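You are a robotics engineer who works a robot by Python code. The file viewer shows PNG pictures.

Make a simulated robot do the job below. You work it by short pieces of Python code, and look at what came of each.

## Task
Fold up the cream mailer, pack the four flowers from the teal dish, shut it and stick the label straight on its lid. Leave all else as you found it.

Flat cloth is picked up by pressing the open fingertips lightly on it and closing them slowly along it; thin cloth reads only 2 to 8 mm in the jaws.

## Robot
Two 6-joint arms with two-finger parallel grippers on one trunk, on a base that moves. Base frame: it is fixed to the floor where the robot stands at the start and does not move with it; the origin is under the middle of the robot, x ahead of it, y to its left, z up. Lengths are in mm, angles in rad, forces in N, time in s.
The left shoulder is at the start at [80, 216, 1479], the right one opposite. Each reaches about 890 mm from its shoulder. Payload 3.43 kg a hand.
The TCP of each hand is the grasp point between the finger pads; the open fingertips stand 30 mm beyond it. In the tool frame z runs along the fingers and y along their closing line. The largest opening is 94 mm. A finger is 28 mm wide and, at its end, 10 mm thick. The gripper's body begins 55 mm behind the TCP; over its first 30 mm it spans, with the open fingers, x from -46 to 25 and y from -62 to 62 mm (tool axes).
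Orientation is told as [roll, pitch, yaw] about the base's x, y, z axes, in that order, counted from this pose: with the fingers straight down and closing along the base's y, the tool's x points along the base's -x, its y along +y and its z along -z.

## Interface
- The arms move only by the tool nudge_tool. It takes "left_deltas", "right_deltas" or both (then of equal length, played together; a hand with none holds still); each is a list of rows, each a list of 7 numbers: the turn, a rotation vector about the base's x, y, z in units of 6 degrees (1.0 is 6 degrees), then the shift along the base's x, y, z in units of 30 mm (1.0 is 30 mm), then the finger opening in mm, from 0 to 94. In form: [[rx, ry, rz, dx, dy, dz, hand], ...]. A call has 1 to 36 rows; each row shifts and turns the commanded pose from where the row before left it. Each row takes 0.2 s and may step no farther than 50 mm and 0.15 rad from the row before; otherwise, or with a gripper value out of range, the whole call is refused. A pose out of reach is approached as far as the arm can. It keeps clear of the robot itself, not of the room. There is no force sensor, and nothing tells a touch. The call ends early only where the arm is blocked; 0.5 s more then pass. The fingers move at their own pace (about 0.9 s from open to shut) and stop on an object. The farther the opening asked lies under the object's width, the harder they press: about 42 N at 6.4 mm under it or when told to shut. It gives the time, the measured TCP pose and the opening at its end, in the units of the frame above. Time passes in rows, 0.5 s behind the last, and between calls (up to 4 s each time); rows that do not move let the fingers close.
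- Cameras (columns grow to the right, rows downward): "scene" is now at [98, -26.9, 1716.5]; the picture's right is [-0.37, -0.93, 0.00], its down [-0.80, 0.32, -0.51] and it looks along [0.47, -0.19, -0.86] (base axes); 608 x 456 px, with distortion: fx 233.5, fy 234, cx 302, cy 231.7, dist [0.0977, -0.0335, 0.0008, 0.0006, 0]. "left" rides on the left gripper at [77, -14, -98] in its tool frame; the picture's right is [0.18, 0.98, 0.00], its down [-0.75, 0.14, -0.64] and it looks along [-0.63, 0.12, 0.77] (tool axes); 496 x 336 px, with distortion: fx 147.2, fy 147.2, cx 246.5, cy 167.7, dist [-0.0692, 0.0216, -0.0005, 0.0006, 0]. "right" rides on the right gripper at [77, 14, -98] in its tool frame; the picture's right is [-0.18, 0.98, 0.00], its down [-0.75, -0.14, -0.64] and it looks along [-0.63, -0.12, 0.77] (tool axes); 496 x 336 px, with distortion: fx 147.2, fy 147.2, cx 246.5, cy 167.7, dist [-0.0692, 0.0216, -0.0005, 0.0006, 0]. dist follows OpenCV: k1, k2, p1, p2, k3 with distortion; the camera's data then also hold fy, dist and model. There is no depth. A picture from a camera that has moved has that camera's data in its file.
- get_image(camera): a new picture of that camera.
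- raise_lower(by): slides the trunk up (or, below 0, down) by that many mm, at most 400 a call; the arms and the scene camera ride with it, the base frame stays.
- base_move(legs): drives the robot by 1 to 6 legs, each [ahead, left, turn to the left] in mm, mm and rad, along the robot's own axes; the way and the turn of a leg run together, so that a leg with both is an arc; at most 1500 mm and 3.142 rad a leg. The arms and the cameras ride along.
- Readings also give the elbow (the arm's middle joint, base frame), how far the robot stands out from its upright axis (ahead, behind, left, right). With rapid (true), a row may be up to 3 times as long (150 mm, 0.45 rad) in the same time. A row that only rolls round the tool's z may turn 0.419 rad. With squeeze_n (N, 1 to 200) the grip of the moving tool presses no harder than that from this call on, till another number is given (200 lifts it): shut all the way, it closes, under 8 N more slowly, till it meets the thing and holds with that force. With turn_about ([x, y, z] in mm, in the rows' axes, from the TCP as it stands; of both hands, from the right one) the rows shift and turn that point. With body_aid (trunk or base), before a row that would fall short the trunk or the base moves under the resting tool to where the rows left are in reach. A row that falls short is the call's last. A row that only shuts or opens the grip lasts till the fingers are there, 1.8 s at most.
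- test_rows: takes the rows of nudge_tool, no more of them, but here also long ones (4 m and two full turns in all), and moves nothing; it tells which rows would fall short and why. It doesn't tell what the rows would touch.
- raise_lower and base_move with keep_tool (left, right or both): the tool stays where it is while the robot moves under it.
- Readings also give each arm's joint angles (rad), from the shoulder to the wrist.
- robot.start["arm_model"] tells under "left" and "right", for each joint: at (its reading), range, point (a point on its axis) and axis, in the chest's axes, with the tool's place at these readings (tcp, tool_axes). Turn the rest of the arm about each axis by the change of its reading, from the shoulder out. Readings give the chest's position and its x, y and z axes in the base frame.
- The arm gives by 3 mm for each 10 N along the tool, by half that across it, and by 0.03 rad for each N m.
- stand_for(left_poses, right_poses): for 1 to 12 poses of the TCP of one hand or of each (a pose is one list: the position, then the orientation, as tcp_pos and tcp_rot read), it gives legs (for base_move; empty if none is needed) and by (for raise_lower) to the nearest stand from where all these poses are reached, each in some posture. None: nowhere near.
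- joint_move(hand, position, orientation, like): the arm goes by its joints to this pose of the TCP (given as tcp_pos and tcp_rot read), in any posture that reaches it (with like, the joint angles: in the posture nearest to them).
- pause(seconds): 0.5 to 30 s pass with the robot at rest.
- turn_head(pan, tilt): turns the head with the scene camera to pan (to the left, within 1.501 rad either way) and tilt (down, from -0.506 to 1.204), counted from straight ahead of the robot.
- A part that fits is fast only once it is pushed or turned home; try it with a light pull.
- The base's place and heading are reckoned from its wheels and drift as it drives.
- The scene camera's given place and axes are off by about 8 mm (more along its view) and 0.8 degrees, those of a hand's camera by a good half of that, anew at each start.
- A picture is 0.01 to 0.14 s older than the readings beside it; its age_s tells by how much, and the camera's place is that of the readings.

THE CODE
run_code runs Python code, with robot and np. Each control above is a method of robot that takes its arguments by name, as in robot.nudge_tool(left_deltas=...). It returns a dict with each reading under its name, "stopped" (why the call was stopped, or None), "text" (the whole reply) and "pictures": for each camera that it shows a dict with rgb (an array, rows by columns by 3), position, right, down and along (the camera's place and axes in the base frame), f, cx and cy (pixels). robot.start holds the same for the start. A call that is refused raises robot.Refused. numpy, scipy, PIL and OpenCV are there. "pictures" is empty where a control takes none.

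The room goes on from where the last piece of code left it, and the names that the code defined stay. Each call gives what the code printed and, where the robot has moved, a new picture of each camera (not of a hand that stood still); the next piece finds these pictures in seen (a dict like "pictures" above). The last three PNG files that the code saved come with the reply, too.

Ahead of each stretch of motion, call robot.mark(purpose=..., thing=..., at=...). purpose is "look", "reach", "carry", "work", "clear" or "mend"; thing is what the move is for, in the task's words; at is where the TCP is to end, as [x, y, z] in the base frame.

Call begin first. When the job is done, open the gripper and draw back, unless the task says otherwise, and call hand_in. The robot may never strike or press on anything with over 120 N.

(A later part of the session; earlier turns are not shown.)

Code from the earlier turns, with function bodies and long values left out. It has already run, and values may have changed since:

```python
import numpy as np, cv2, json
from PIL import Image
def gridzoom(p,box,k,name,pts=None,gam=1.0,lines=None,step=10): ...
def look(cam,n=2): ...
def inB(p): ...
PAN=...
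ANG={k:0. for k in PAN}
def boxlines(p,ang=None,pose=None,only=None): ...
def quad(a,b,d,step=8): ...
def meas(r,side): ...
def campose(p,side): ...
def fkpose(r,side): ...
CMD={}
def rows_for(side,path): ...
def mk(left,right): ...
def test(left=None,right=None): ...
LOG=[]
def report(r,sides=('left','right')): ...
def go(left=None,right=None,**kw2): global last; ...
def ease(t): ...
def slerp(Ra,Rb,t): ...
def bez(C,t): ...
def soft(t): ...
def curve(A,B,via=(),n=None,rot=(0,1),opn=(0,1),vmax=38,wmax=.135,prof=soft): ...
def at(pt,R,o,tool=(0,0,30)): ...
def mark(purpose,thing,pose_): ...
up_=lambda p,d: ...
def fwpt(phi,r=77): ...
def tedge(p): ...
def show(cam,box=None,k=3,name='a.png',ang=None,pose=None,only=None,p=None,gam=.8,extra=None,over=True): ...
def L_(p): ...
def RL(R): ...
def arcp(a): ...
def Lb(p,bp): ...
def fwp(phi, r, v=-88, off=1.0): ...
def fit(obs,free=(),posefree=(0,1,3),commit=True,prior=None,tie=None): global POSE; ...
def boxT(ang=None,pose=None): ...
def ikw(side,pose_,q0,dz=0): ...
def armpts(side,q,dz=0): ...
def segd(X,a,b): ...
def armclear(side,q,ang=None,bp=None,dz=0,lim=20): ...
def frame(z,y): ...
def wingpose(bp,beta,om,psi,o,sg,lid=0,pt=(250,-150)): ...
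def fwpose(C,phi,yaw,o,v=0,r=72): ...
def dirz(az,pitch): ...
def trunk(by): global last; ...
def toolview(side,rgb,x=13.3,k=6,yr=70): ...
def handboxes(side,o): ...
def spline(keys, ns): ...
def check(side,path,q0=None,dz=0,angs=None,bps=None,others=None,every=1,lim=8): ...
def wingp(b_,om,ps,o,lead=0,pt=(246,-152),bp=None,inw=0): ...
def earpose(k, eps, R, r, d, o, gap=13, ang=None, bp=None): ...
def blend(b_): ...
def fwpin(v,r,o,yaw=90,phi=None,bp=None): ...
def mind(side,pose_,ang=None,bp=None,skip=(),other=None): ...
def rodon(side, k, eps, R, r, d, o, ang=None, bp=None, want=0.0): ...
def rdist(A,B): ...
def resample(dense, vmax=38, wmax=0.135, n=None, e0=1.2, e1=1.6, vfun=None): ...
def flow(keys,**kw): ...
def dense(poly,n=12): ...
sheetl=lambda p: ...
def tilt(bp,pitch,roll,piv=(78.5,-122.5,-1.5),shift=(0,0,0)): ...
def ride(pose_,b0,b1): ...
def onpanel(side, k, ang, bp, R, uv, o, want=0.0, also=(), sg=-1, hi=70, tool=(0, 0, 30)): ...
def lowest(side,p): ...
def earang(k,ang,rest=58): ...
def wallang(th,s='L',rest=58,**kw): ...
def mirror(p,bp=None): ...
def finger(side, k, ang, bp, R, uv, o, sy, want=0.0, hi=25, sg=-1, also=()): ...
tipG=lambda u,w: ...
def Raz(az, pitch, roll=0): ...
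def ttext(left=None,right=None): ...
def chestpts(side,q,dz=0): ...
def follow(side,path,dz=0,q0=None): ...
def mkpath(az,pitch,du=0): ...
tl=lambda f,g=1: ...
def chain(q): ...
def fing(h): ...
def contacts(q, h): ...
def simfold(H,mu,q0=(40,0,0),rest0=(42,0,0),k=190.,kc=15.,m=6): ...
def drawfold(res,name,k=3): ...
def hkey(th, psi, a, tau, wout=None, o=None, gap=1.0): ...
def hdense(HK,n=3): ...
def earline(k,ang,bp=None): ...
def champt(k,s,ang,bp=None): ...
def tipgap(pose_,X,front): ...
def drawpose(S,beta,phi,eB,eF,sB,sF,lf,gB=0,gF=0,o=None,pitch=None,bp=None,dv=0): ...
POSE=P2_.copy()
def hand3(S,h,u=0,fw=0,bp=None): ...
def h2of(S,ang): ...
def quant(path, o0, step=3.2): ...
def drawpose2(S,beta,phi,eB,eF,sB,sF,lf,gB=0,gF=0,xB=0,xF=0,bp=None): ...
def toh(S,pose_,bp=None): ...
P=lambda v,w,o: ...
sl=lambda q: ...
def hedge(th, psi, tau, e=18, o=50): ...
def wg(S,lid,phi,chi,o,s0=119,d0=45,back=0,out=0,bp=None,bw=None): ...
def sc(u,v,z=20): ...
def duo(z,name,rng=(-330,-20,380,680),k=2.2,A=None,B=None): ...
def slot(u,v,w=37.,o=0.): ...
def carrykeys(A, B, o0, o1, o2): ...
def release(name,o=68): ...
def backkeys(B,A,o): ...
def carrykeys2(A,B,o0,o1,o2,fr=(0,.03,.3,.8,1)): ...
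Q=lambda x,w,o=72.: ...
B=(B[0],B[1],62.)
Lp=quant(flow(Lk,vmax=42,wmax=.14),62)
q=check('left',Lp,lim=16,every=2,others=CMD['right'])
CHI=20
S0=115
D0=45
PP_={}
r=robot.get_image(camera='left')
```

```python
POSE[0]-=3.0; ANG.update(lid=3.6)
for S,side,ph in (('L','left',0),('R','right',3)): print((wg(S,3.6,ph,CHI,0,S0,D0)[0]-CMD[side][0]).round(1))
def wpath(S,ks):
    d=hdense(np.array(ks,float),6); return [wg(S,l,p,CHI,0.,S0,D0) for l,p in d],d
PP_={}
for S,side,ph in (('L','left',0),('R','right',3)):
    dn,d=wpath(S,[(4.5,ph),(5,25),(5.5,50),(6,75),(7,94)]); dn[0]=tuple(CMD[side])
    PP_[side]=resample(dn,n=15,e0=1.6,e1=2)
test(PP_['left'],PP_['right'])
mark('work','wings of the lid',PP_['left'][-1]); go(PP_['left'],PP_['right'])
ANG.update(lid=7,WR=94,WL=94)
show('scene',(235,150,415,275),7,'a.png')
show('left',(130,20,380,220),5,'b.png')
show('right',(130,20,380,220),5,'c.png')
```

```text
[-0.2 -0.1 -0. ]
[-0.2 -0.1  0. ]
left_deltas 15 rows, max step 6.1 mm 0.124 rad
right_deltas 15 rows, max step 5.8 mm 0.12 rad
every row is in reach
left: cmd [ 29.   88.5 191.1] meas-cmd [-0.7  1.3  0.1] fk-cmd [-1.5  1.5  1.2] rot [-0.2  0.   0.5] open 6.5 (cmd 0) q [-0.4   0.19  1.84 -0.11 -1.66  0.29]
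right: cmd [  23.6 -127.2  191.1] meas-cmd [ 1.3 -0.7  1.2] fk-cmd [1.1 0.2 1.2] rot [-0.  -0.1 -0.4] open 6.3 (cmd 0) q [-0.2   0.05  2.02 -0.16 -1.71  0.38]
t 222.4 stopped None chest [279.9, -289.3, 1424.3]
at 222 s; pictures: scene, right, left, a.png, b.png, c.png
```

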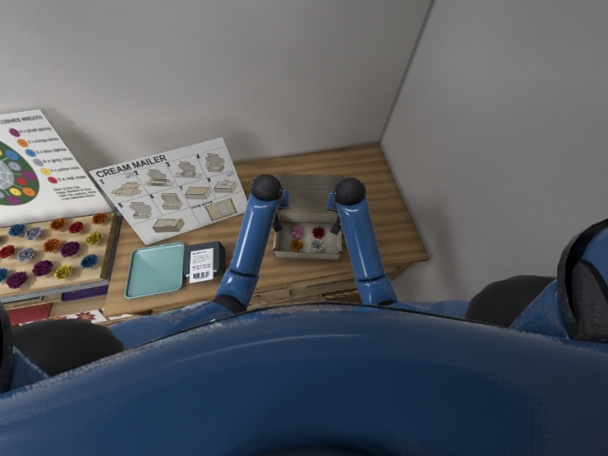

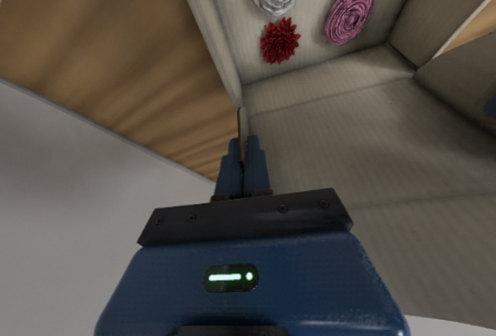

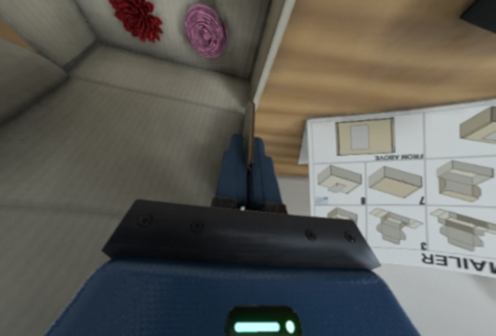

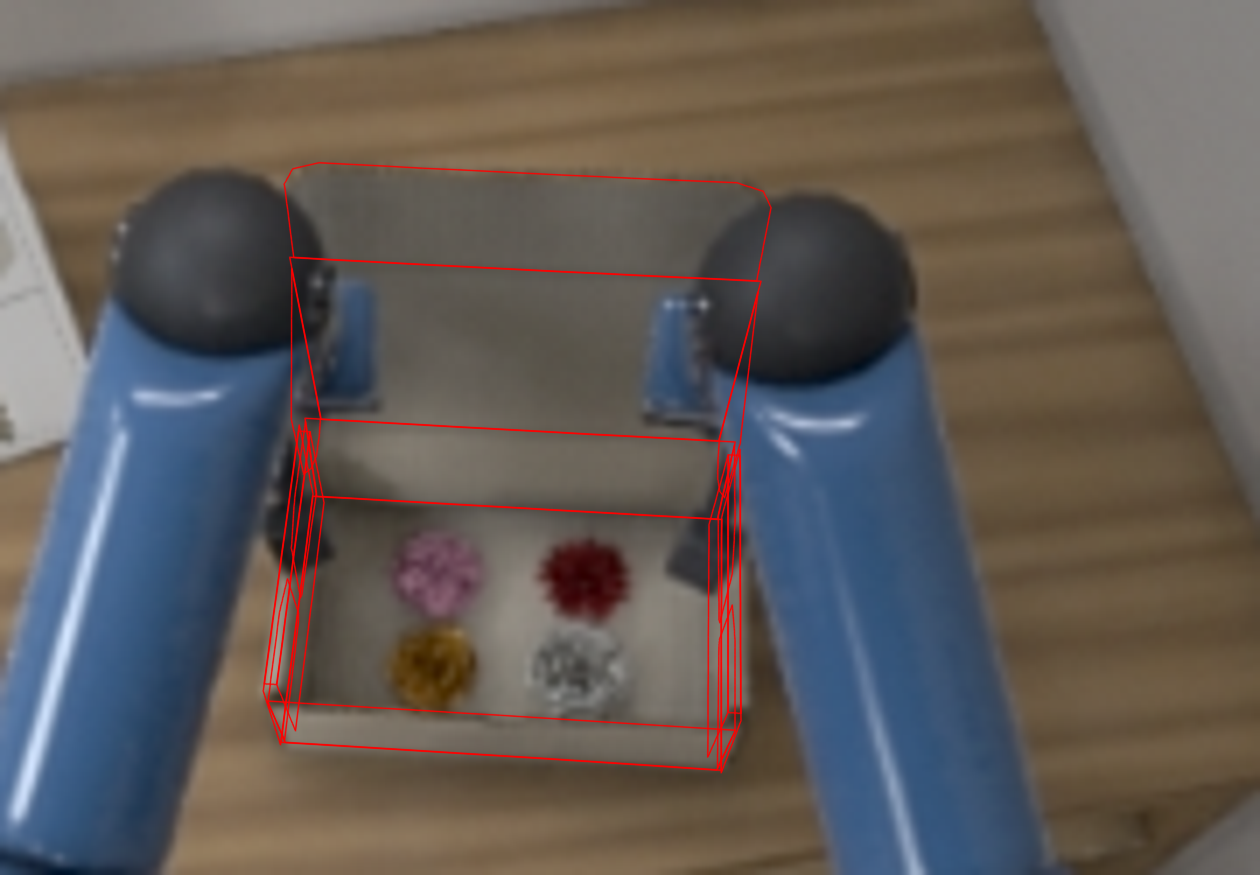

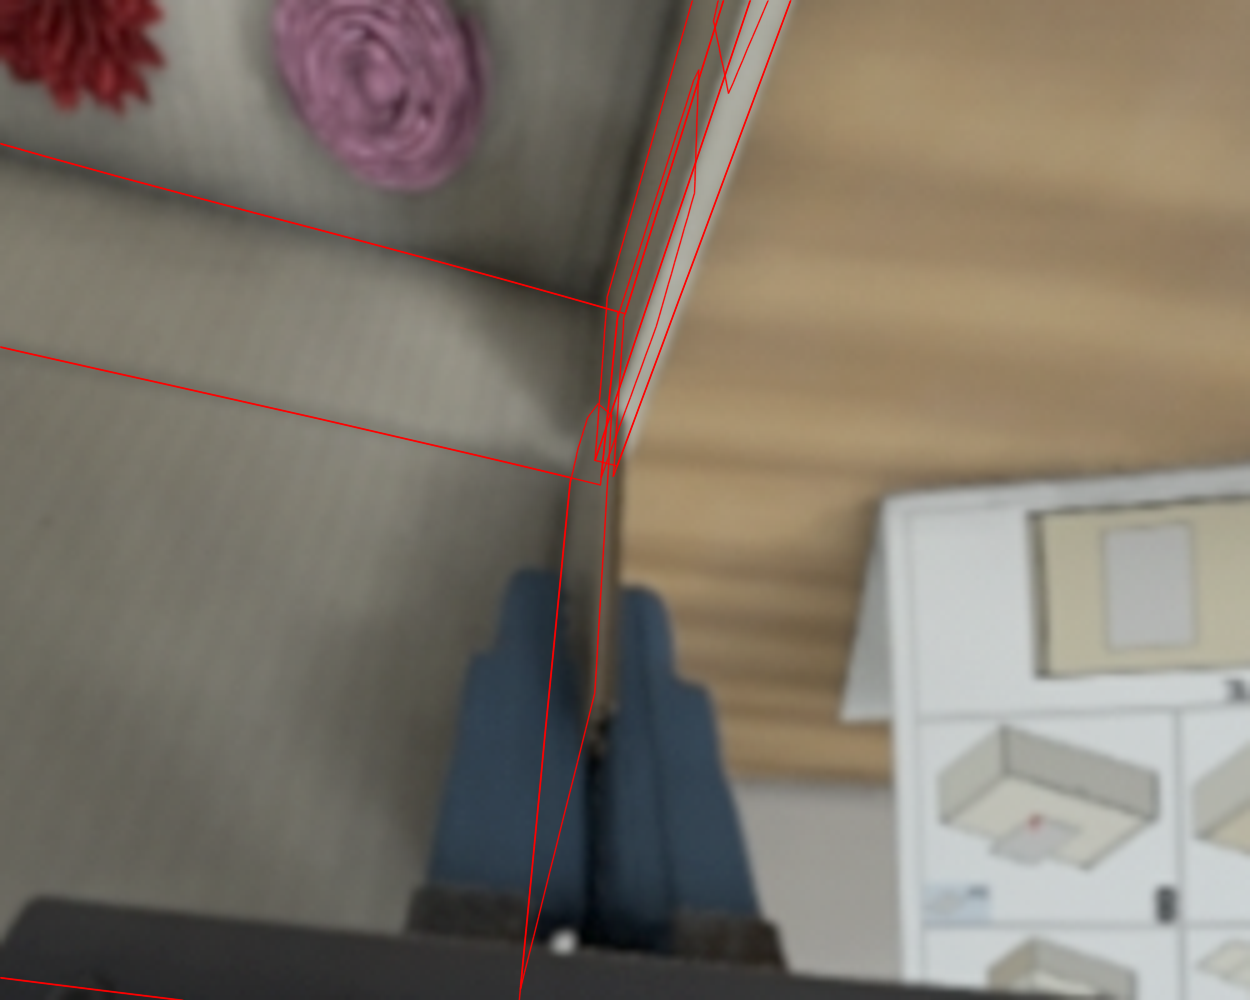

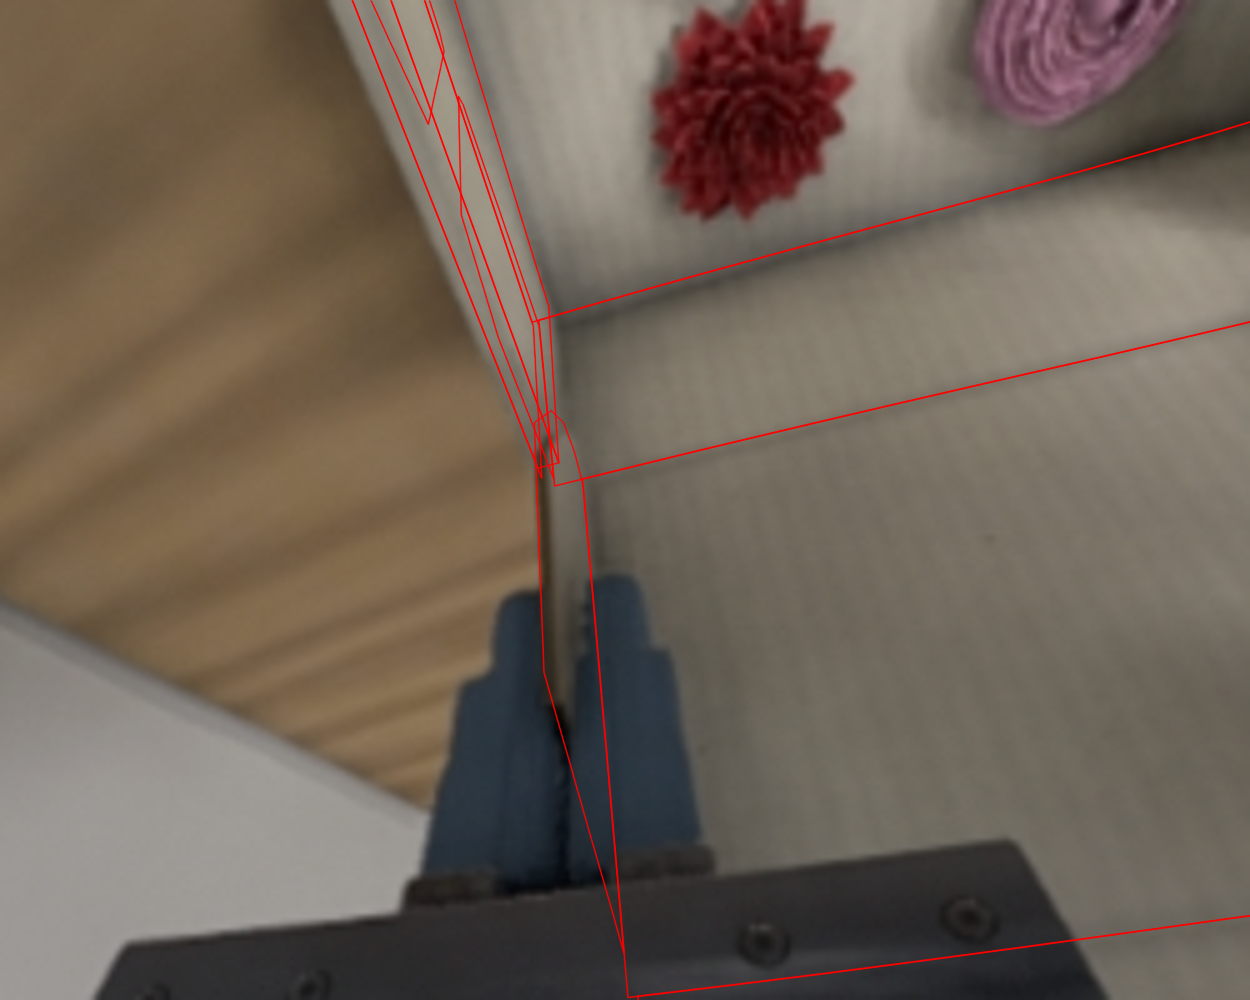

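```python
a=gridzoom(look('left',6),(215,90,285,215),8,None,gam=.55); b=gridzoom(look('right',6),(205,90,275,215),8,None,gam=.55)
Image.fromarray(np.hstack([a,b])).save('a.png')
print([(round(c['left'][2]),round(float(r['left_opening']),1),round(c['right'][2]),round(float(r['right_opening']),1)) for c,r in LOG if min(r['left_opening'],r['right_opening'])<10])
PSH=look('left',6); gridzoom(PSH,(295,95,496,285),6,'b.png')
```

```text
[(0, 7.0, 70, 71.0), (0, 7.3, 70, 71.1), (56, 56.1, 9, 9.9), (56, 56.1, 0, 6.2), (6, 6.8, 0, 6.2), (6, 6.8, 76, 76.2), (6, 6.8, 26, 26.3), (6, 6.8, 0, 7.2), (6, 6.8, 0, 7.1), (6, 6.8, 0, 7.1), (6, 6.9, 0, 7.1), (6, 6.8, 0, 7.1), (6, 6.9, 0, 7.2), (50, 53.1, 0, 7.1), (0, 6.9, 40, 45.4), (0, 6.9, 40, 39.2), (0, 6.9, 6, 6.9), (0, 6.9, 6, 6.9), (0, 6.9, 6, 6.9), (0, 7.0, 6, 7.1), (64, 63.7, 6, 7.0), (0, 6.7, 44, 44.2), (0, 6.5, 0, 6.3)]
at 222 s; pictures: a.png, b.png
```

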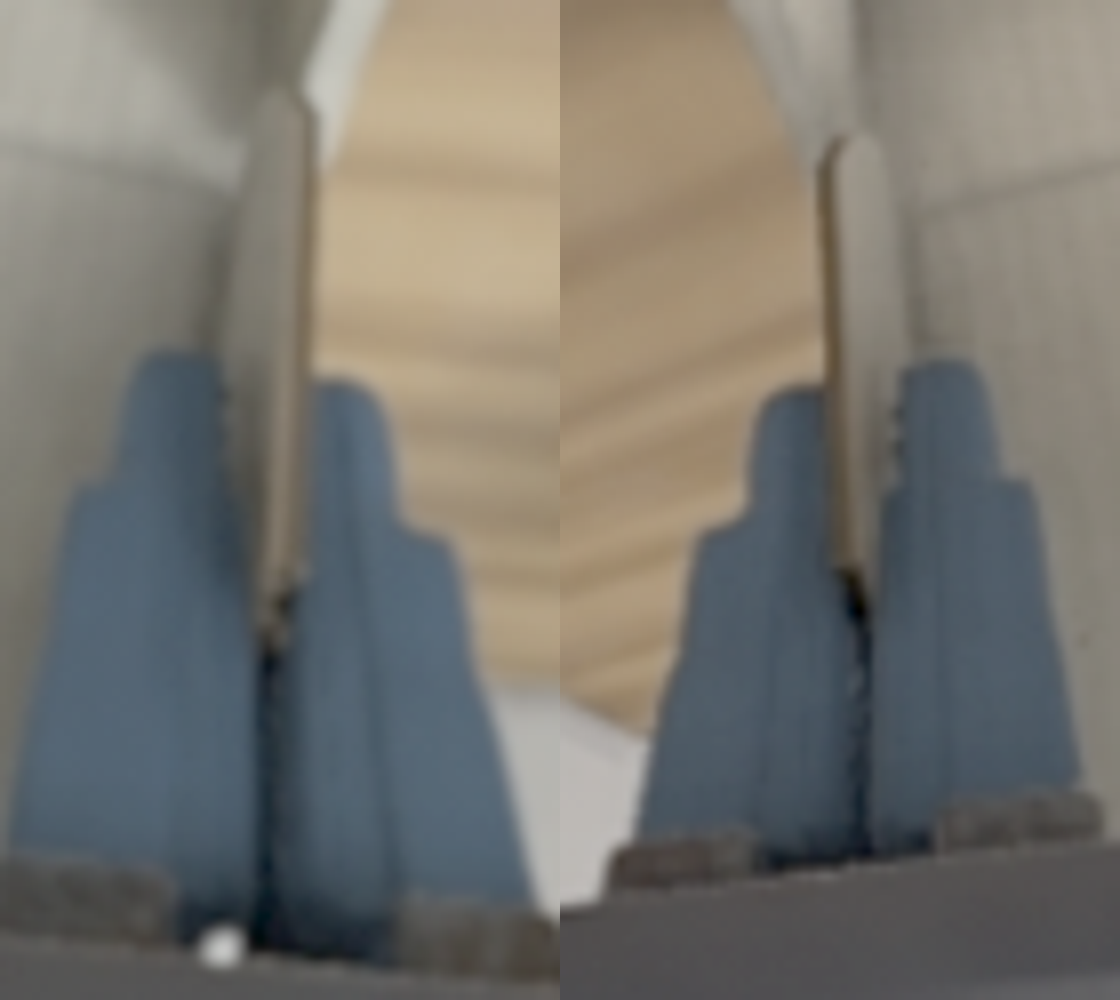

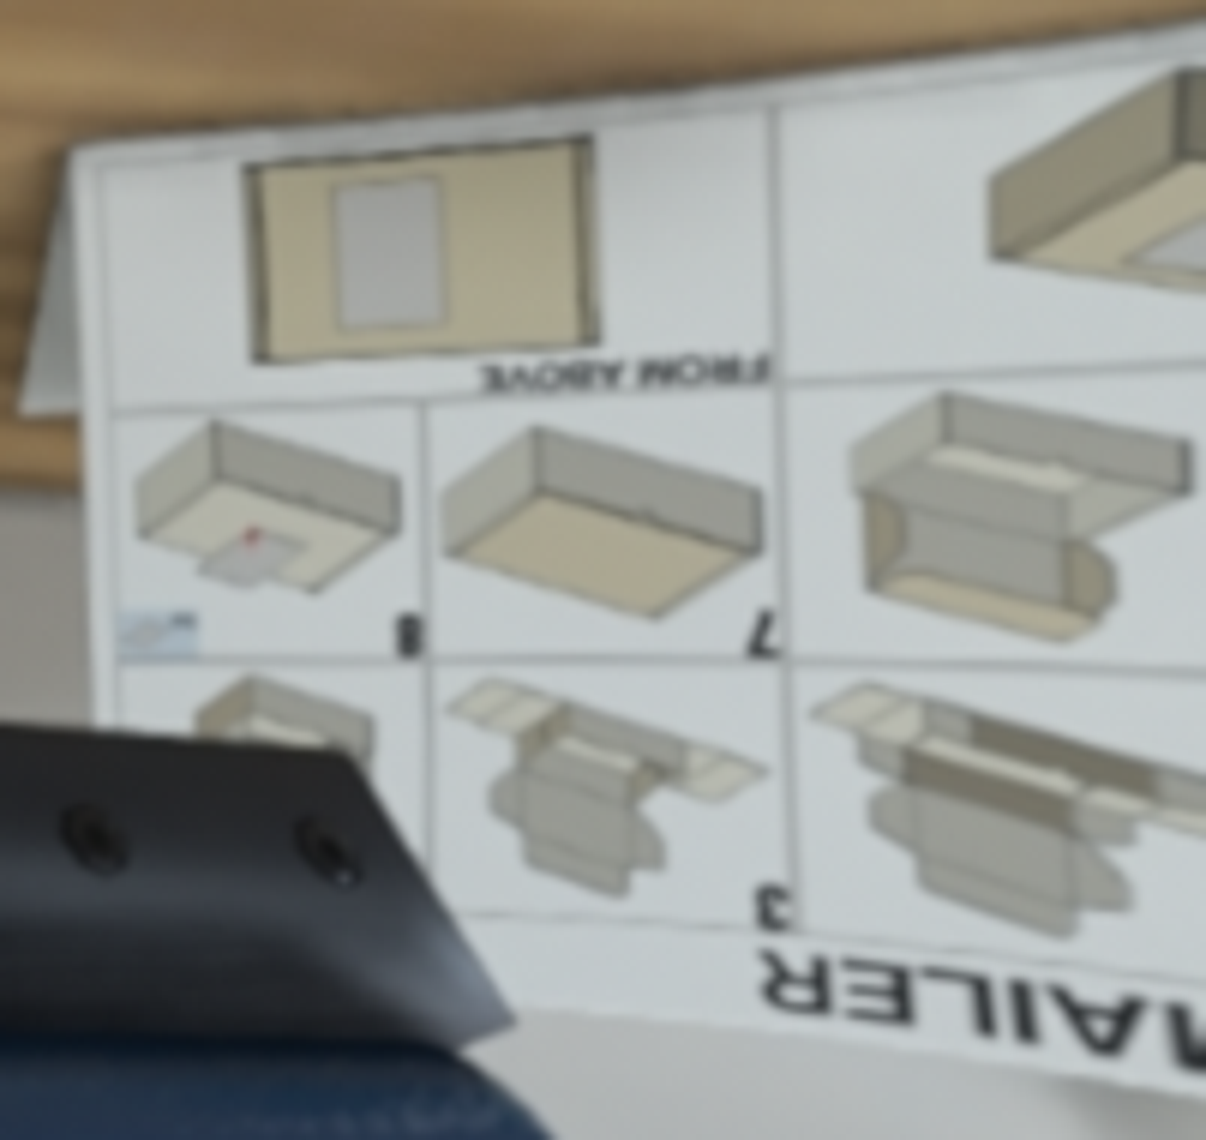

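```python
PP_={}
for S,side in (('L','left'),('R','right')):
    dn,d=wpath(S,[(7,94),(14,95.5),(24,95.5),(36,95)]); dn[0]=tuple(CMD[side])
    PP_[side]=resample(dn,n=8,e0=1.6,e1=2)
test(PP_['left'],PP_['right'])
mark('work','lid of the mailer',PP_['left'][-1]); go(PP_['left'],PP_['right'])
ANG.update(lid=36,WR=95,WL=95)
show('scene',(235,150,415,275),7,'a.png')
show('left',(130,20,380,220),5,'b.png')
show('right',(130,20,380,220),5,'c.png')
```

```text
left_deltas 8 rows, max step 10.2 mm 0.082 rad
right_deltas 8 rows, max step 10.2 mm 0.082 rad
every row is in reach
left: cmd [-19.8  89.  153.2] meas-cmd [ 1.7 -0.5 12.2] fk-cmd [ 1.1 -2.  12.3] rot [-0.8 -0.6  0.7] open 8.1 (cmd 0) q [-0.52 -0.19  1.98 -0.39 -0.96  0.56]
right: cmd [ -25.2 -125.1  153.2] meas-cmd [ 3.8 -0.2 11.8] fk-cmd [ 2.4 -0.4 13.8] rot [ 0.3 -0.4  0.3] open 6.3 (cmd 0) q [-0.39 -0.34  2.1  -0.52 -1.03  0.75]
t 224.5 stopped None chest [277.8, -291.2, 1424.7]
at 224 s; pictures: scene, right, left, a.png, b.png, c.png
```

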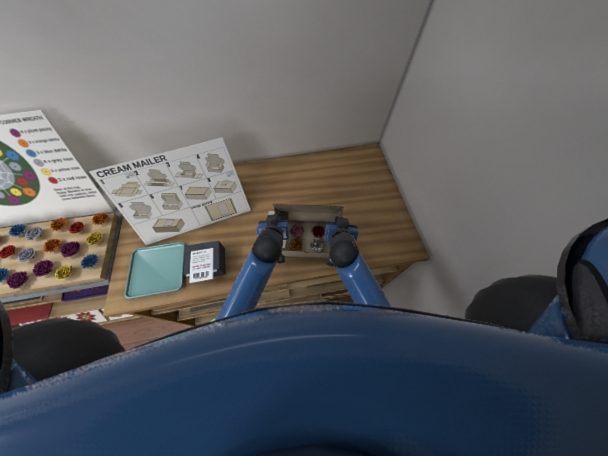

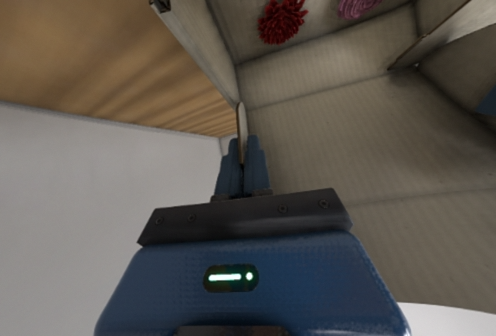

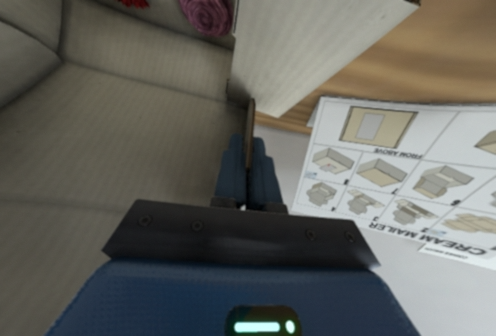

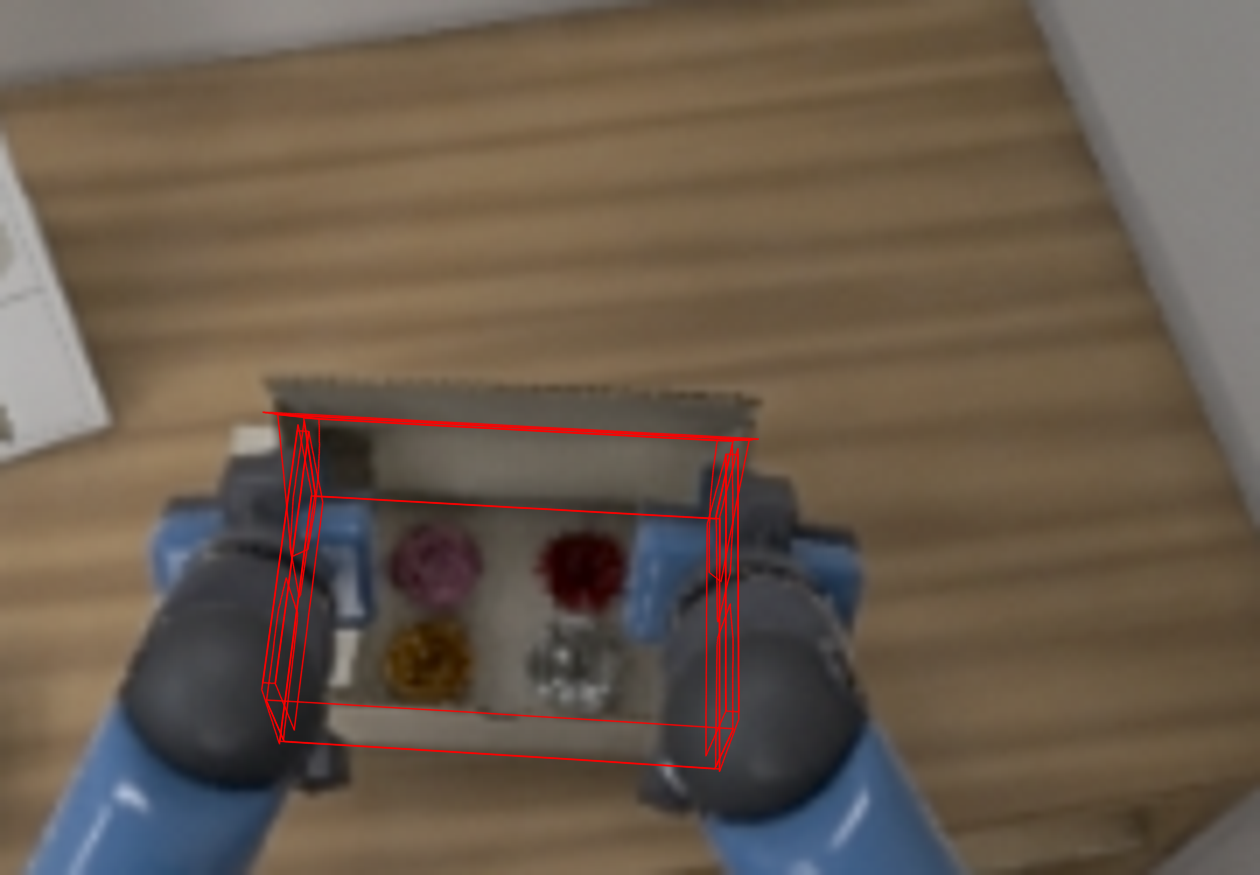

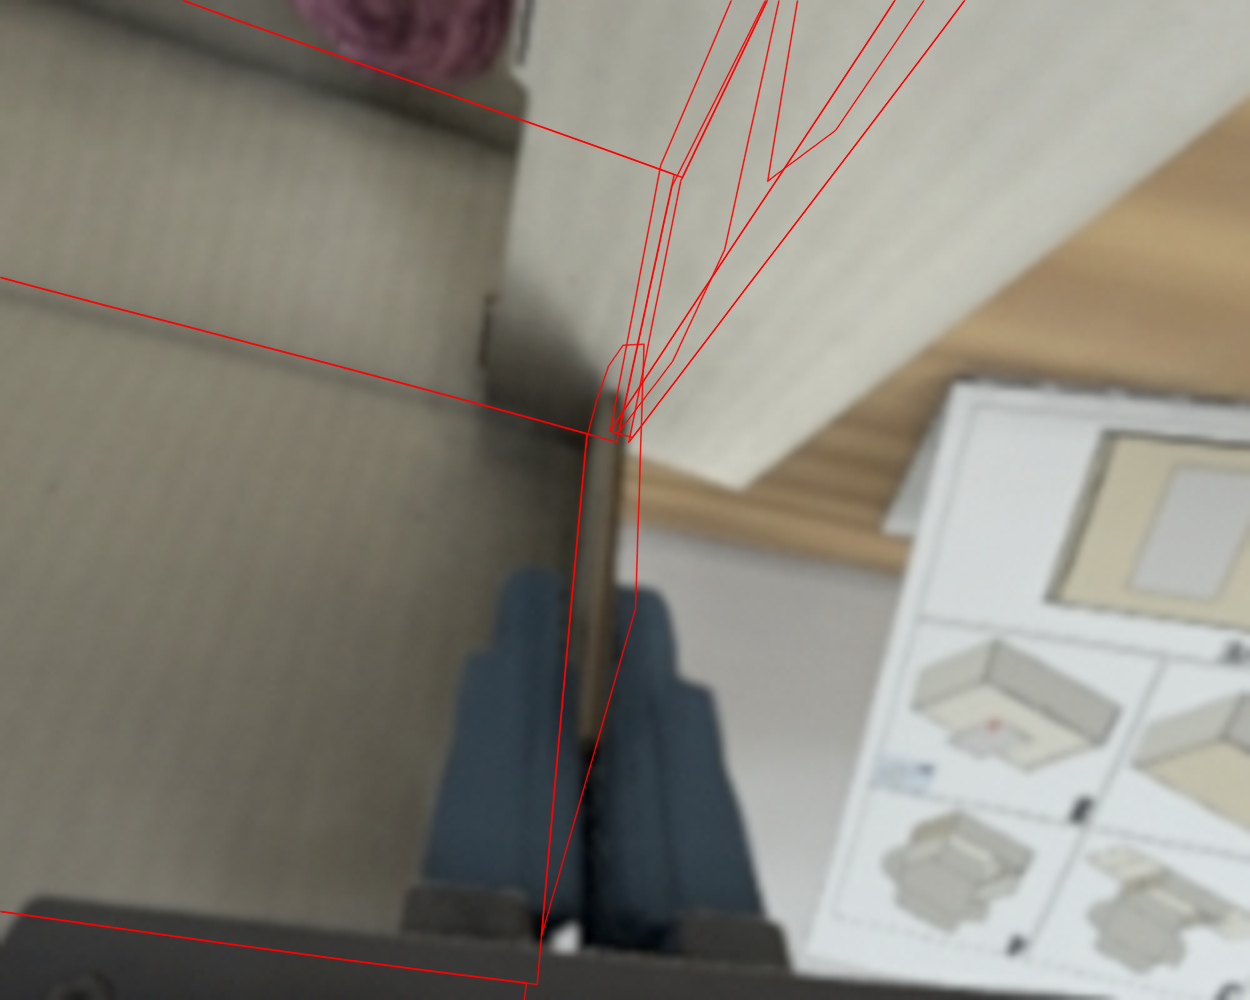

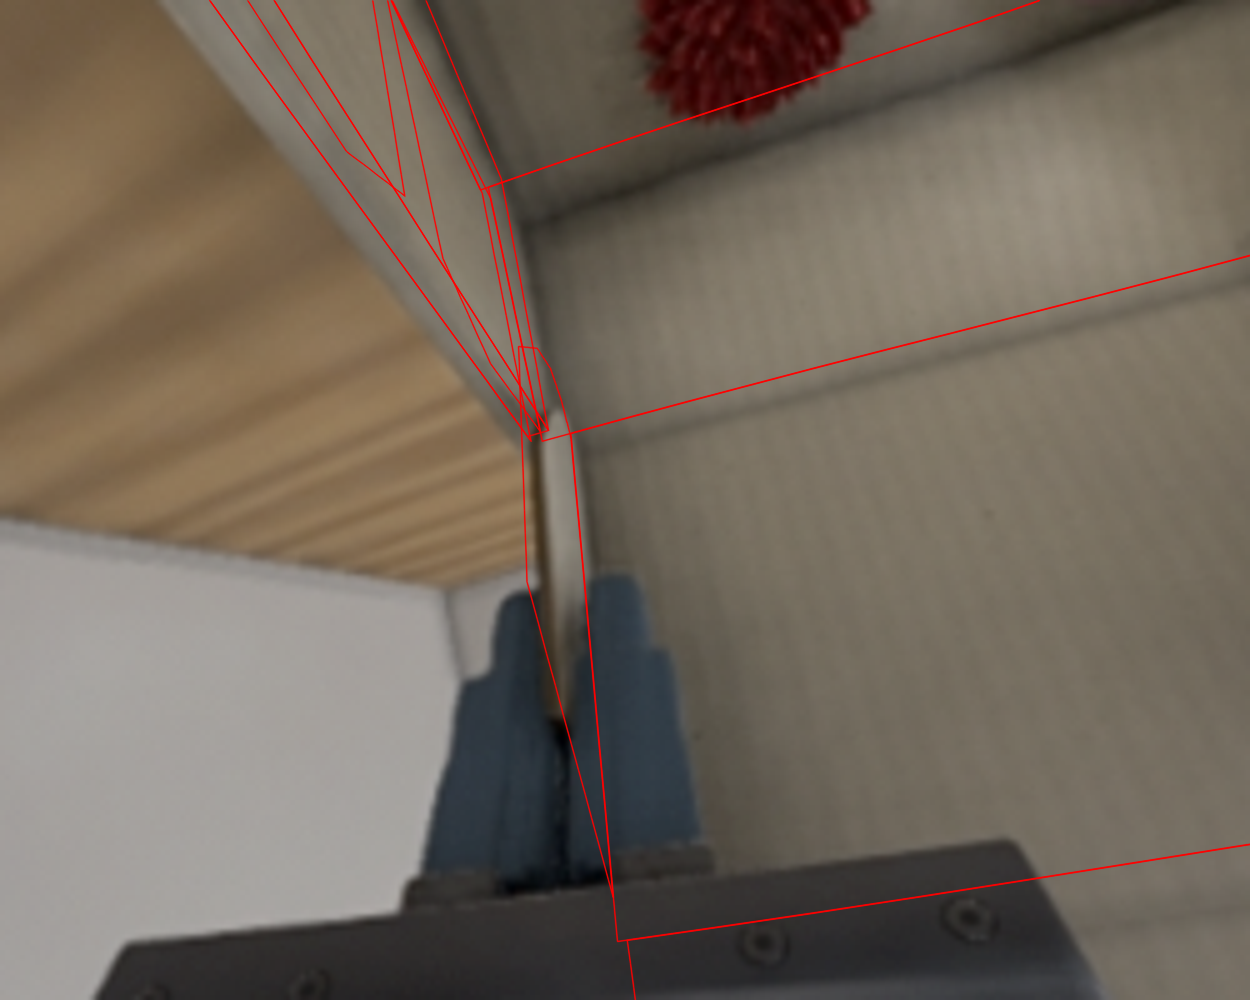

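```python
pl=look('left',6); pr=look('right',6); PLx,PRx=pl,pr
gridzoom(pl,(60,0,440,200),3.6,'a.png',gam=.65); gridzoom(pr,(120,0,496,200),3.6,'b.png',gam=.65)
a=gridzoom(pr,(205,60,285,150),9,None,gam=.55); b=gridzoom(pr,(376,0,456,90),9,None,gam=.55)
Image.fromarray(np.hstack([a,b])).save('c.png')
```

```text
at 224 s; pictures: a.png, b.png, c.png
```

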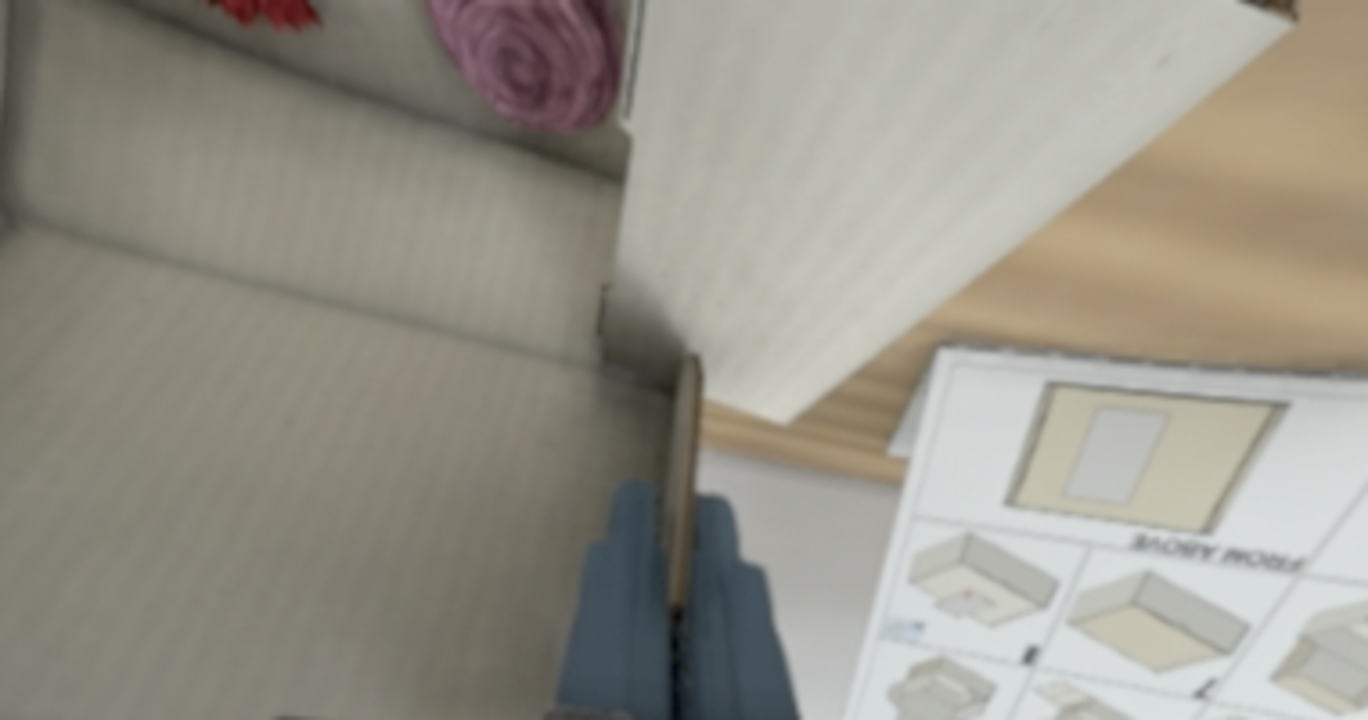

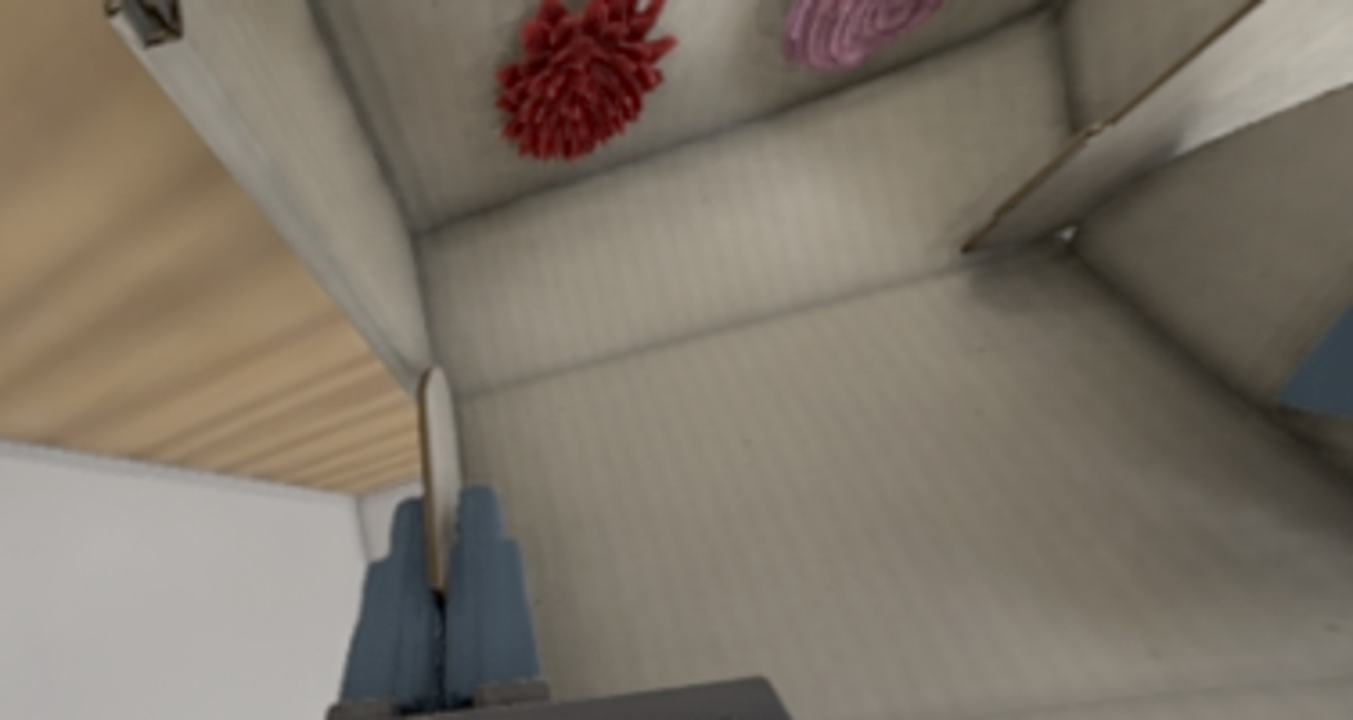

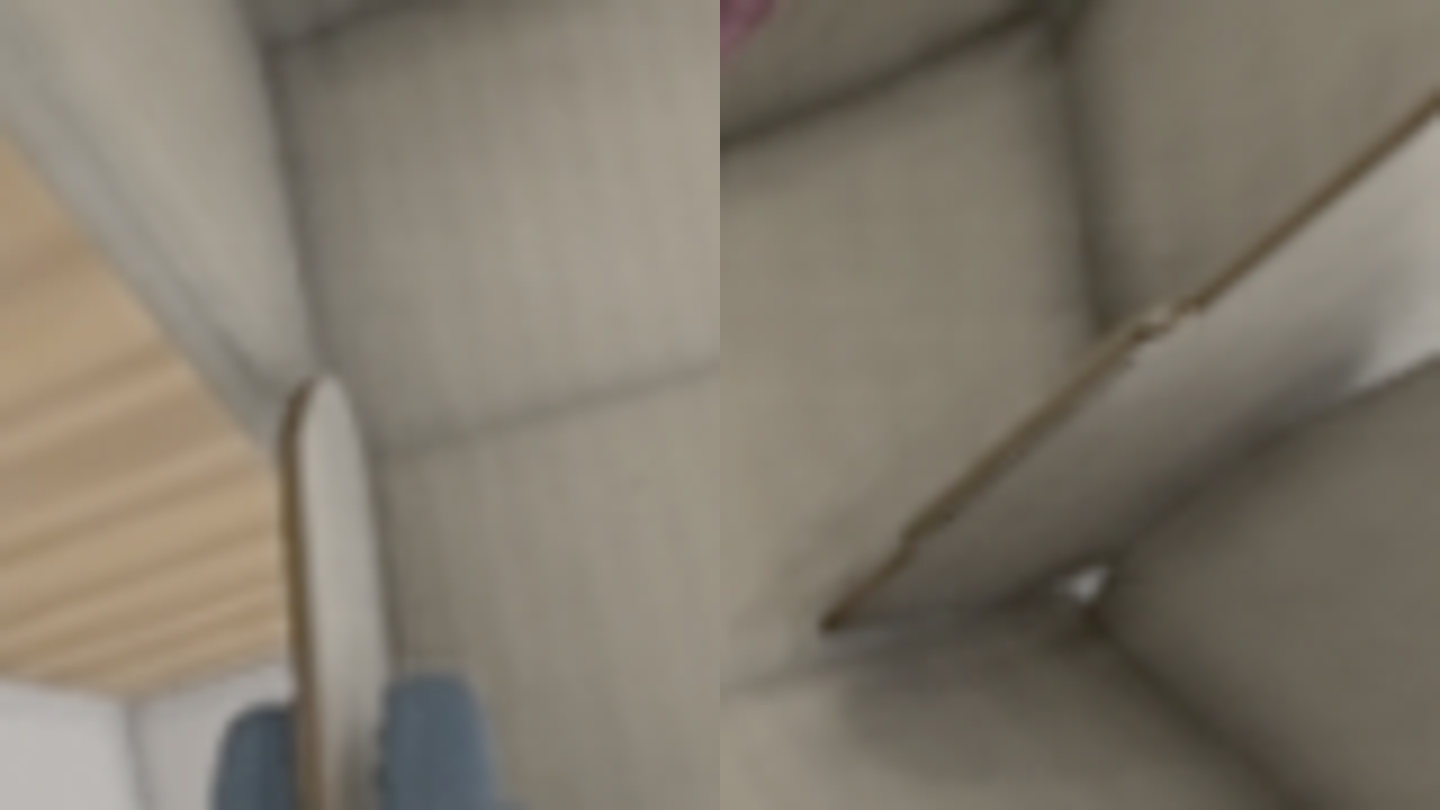

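```python
print([r['t'] for c,r in LOG if 'click' in r['text'].lower()])
for k in ['OL','SL','IL','BEL','FEL','BW']: print(k,PAN[k][1],PAN[k][3][:,:2].tolist())
fb=((78.5,-100,.7),(78.5,100,.7)); hl=((156.5,-100,.7),(156.5,100,.7))
obs=[(PRx,(120,0),3.6,[('floor',fb,(420,235)),('floor',fb,(750,122)),('floor',fb,(1045,10)),('BW',hl,(480,400)),('BW',hl,(700,345)),('BW',hl,(950,265)),('WR',(278,-180),(440,597)),('lid',((170,111,.7),(290,111,.7)),(1110,280)),('lid',((170,111,.7),(290,111,.7)),(1270,400))]),
     (PLx,(60,0),3.6,[('floor',fb,(70,2)),('floor',fb,(330,95)),('floor',fb,(615,183)),('BW',hl,(25,223)),('BW',hl,(300,290)),('BW',hl,(590,360)),('WL',(278,180),(678,610))])]
ps_,a_=fit(obs,free=['BW','lid','WL','WR'],posefree=(0,1,3),commit=False)
POSEx=ps_; ANGx=a_
a2=dict(a_,OL=66,SL=57,IL=57)
show('left',(60,0,440,200),3.6,'a.png',ang=a2,pose=ps_,p=PLx); show('right',(120,0,496,200),3.6,'b.png',ang=a2,pose=ps_,p=PRx)
show('scene',(235,170,415,275),7,'c.png',ang=a2,pose=ps_)
```

```text
[]
OL (0, 122.5, 0) [[-80.0, 122.5], [-80.0, 201.5], [80.0, 201.5], [80.0, 122.5]]
SL (0, 201.5, 0) [[-76.0, 201.5], [-76.0, 208.0], [76.0, 208.0], [76.0, 201.5]]
IL (0, 208, 0) [[-76.0, 208.0], [-72.6, 283.5], [72.6, 283.5], [76.0, 208.0]]
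BEL (0, 120, 0) [[82.0, 120.0], [82.0, 191.0], [85.0, 194.5], [138.5, 194.5], [151.4, 170.3], [153.5, 120.0]]
FEL (0, 120, 0) [[-82.0, 120.0], [-82.0, 191.0], [-85.0, 194.5], [-138.5, 194.5], [-151.4, 170.3], [-153.5, 120.0]]
BW (78.5, 0, 0) [[78.5, -120.0], [156.5, -120.0], [156.5, 120.0], [78.5, 120.0]]
pose [ 7.9 -3.4  0.   0.7  0.   0. ] {'BW': 87.5, 'lid': 24.6, 'WL': 104.7, 'WR': 78.1} res [-0.   0.2  0.9  2.   2.8  0.1 -0.3 -1.6  1.7 -1.1  0.3 -0.4 -0.6 -0.8
 -2.2 -3.  -0.1  1.   0.  -0.1  0.1 -0.1]
at 224 s; pictures: a.png, b.png, c.png
```

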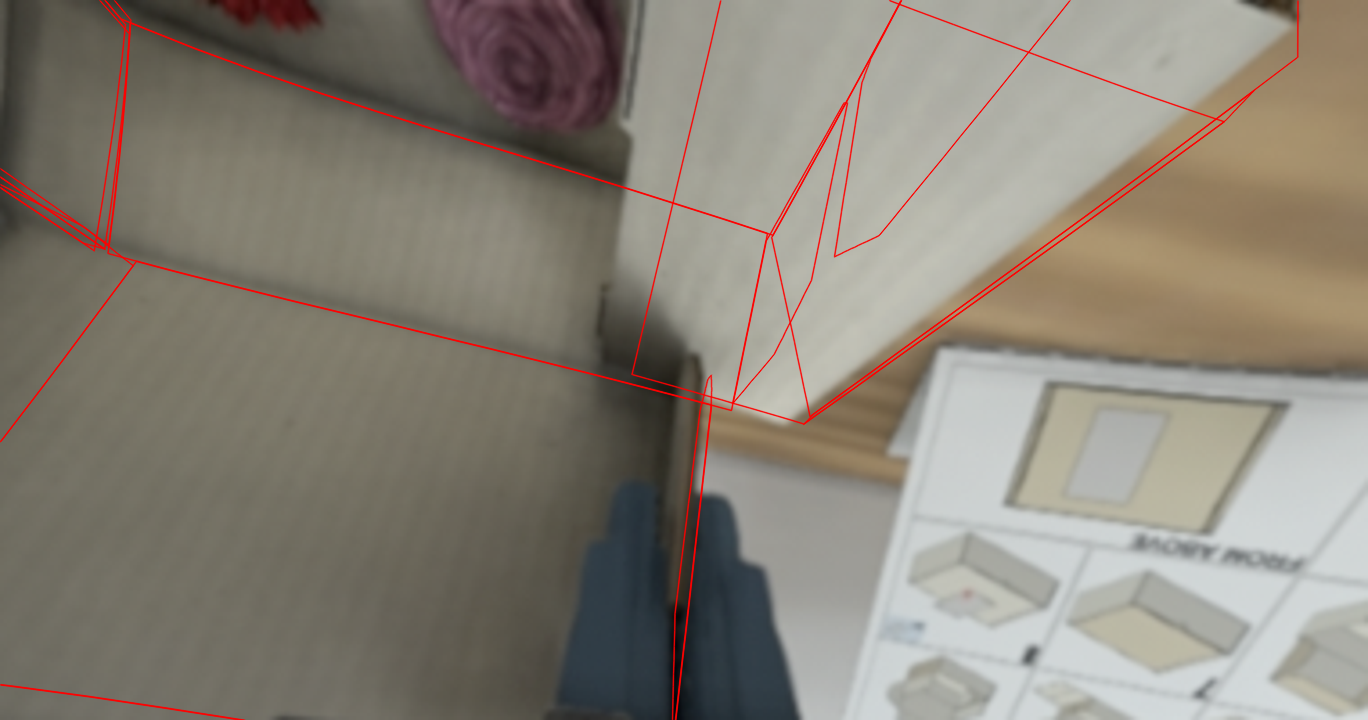

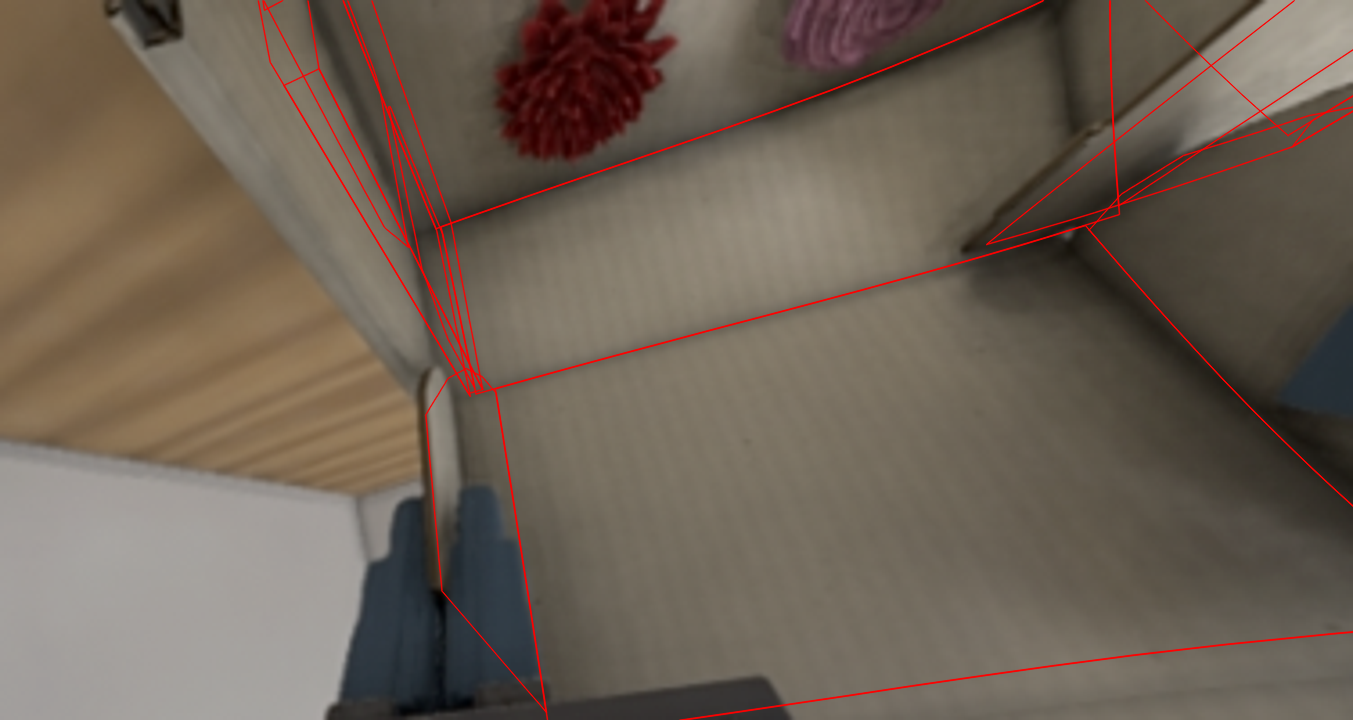

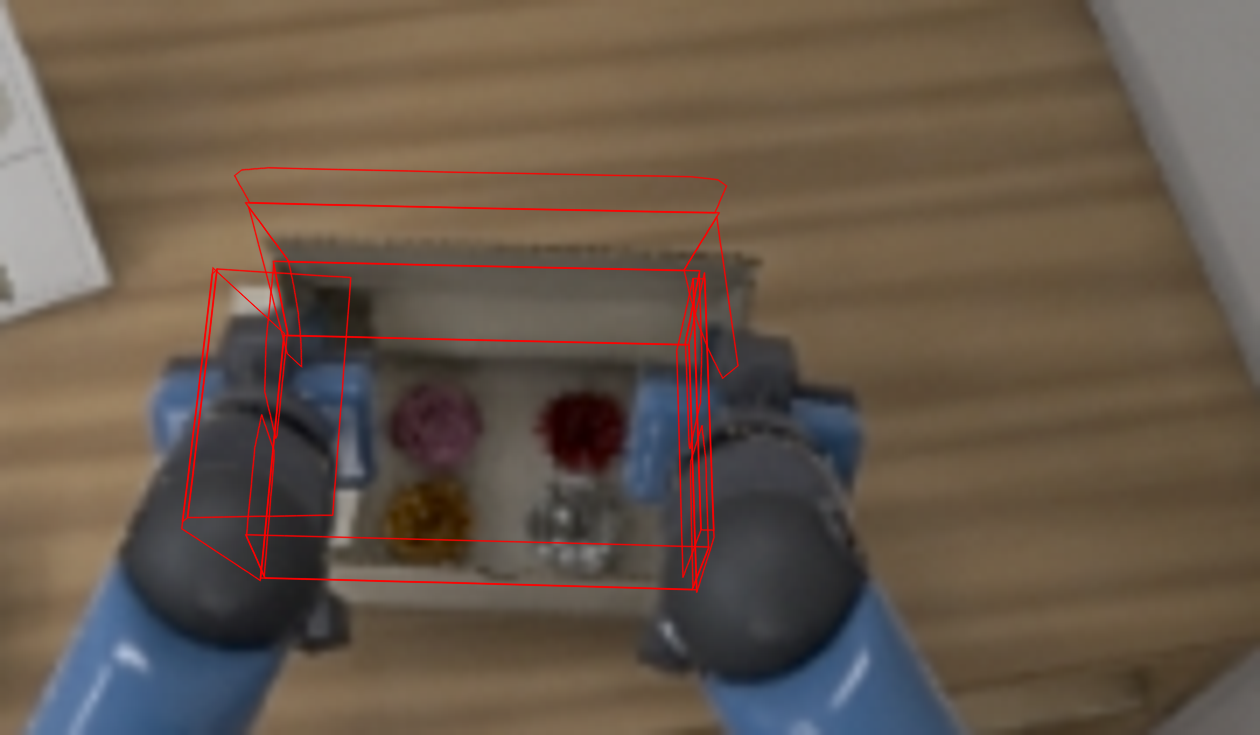

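```python
gridzoom(PSH,(215,40,295,130),11,'a.png',gam=.6)
a2=dict(lid=7,WL=94,WR=94)
gridzoom(PSH,(215,40,295,130),11,'b.png',gam=.6,lines=boxlines(PSH,a2,None,['WL','SL','OL','IL','lid','BW']))
gridzoom(PSH,(0,0,150,170),6,'c.png',gam=.55,lines=boxlines(PSH,a2,None,['WR','SR','IR','lid','BW']))
print(inB(PSH)['position'])
```

```text
[-72.18996224  72.08246526 246.23955985]
at 224 s; pictures: a.png, b.png, c.png
```

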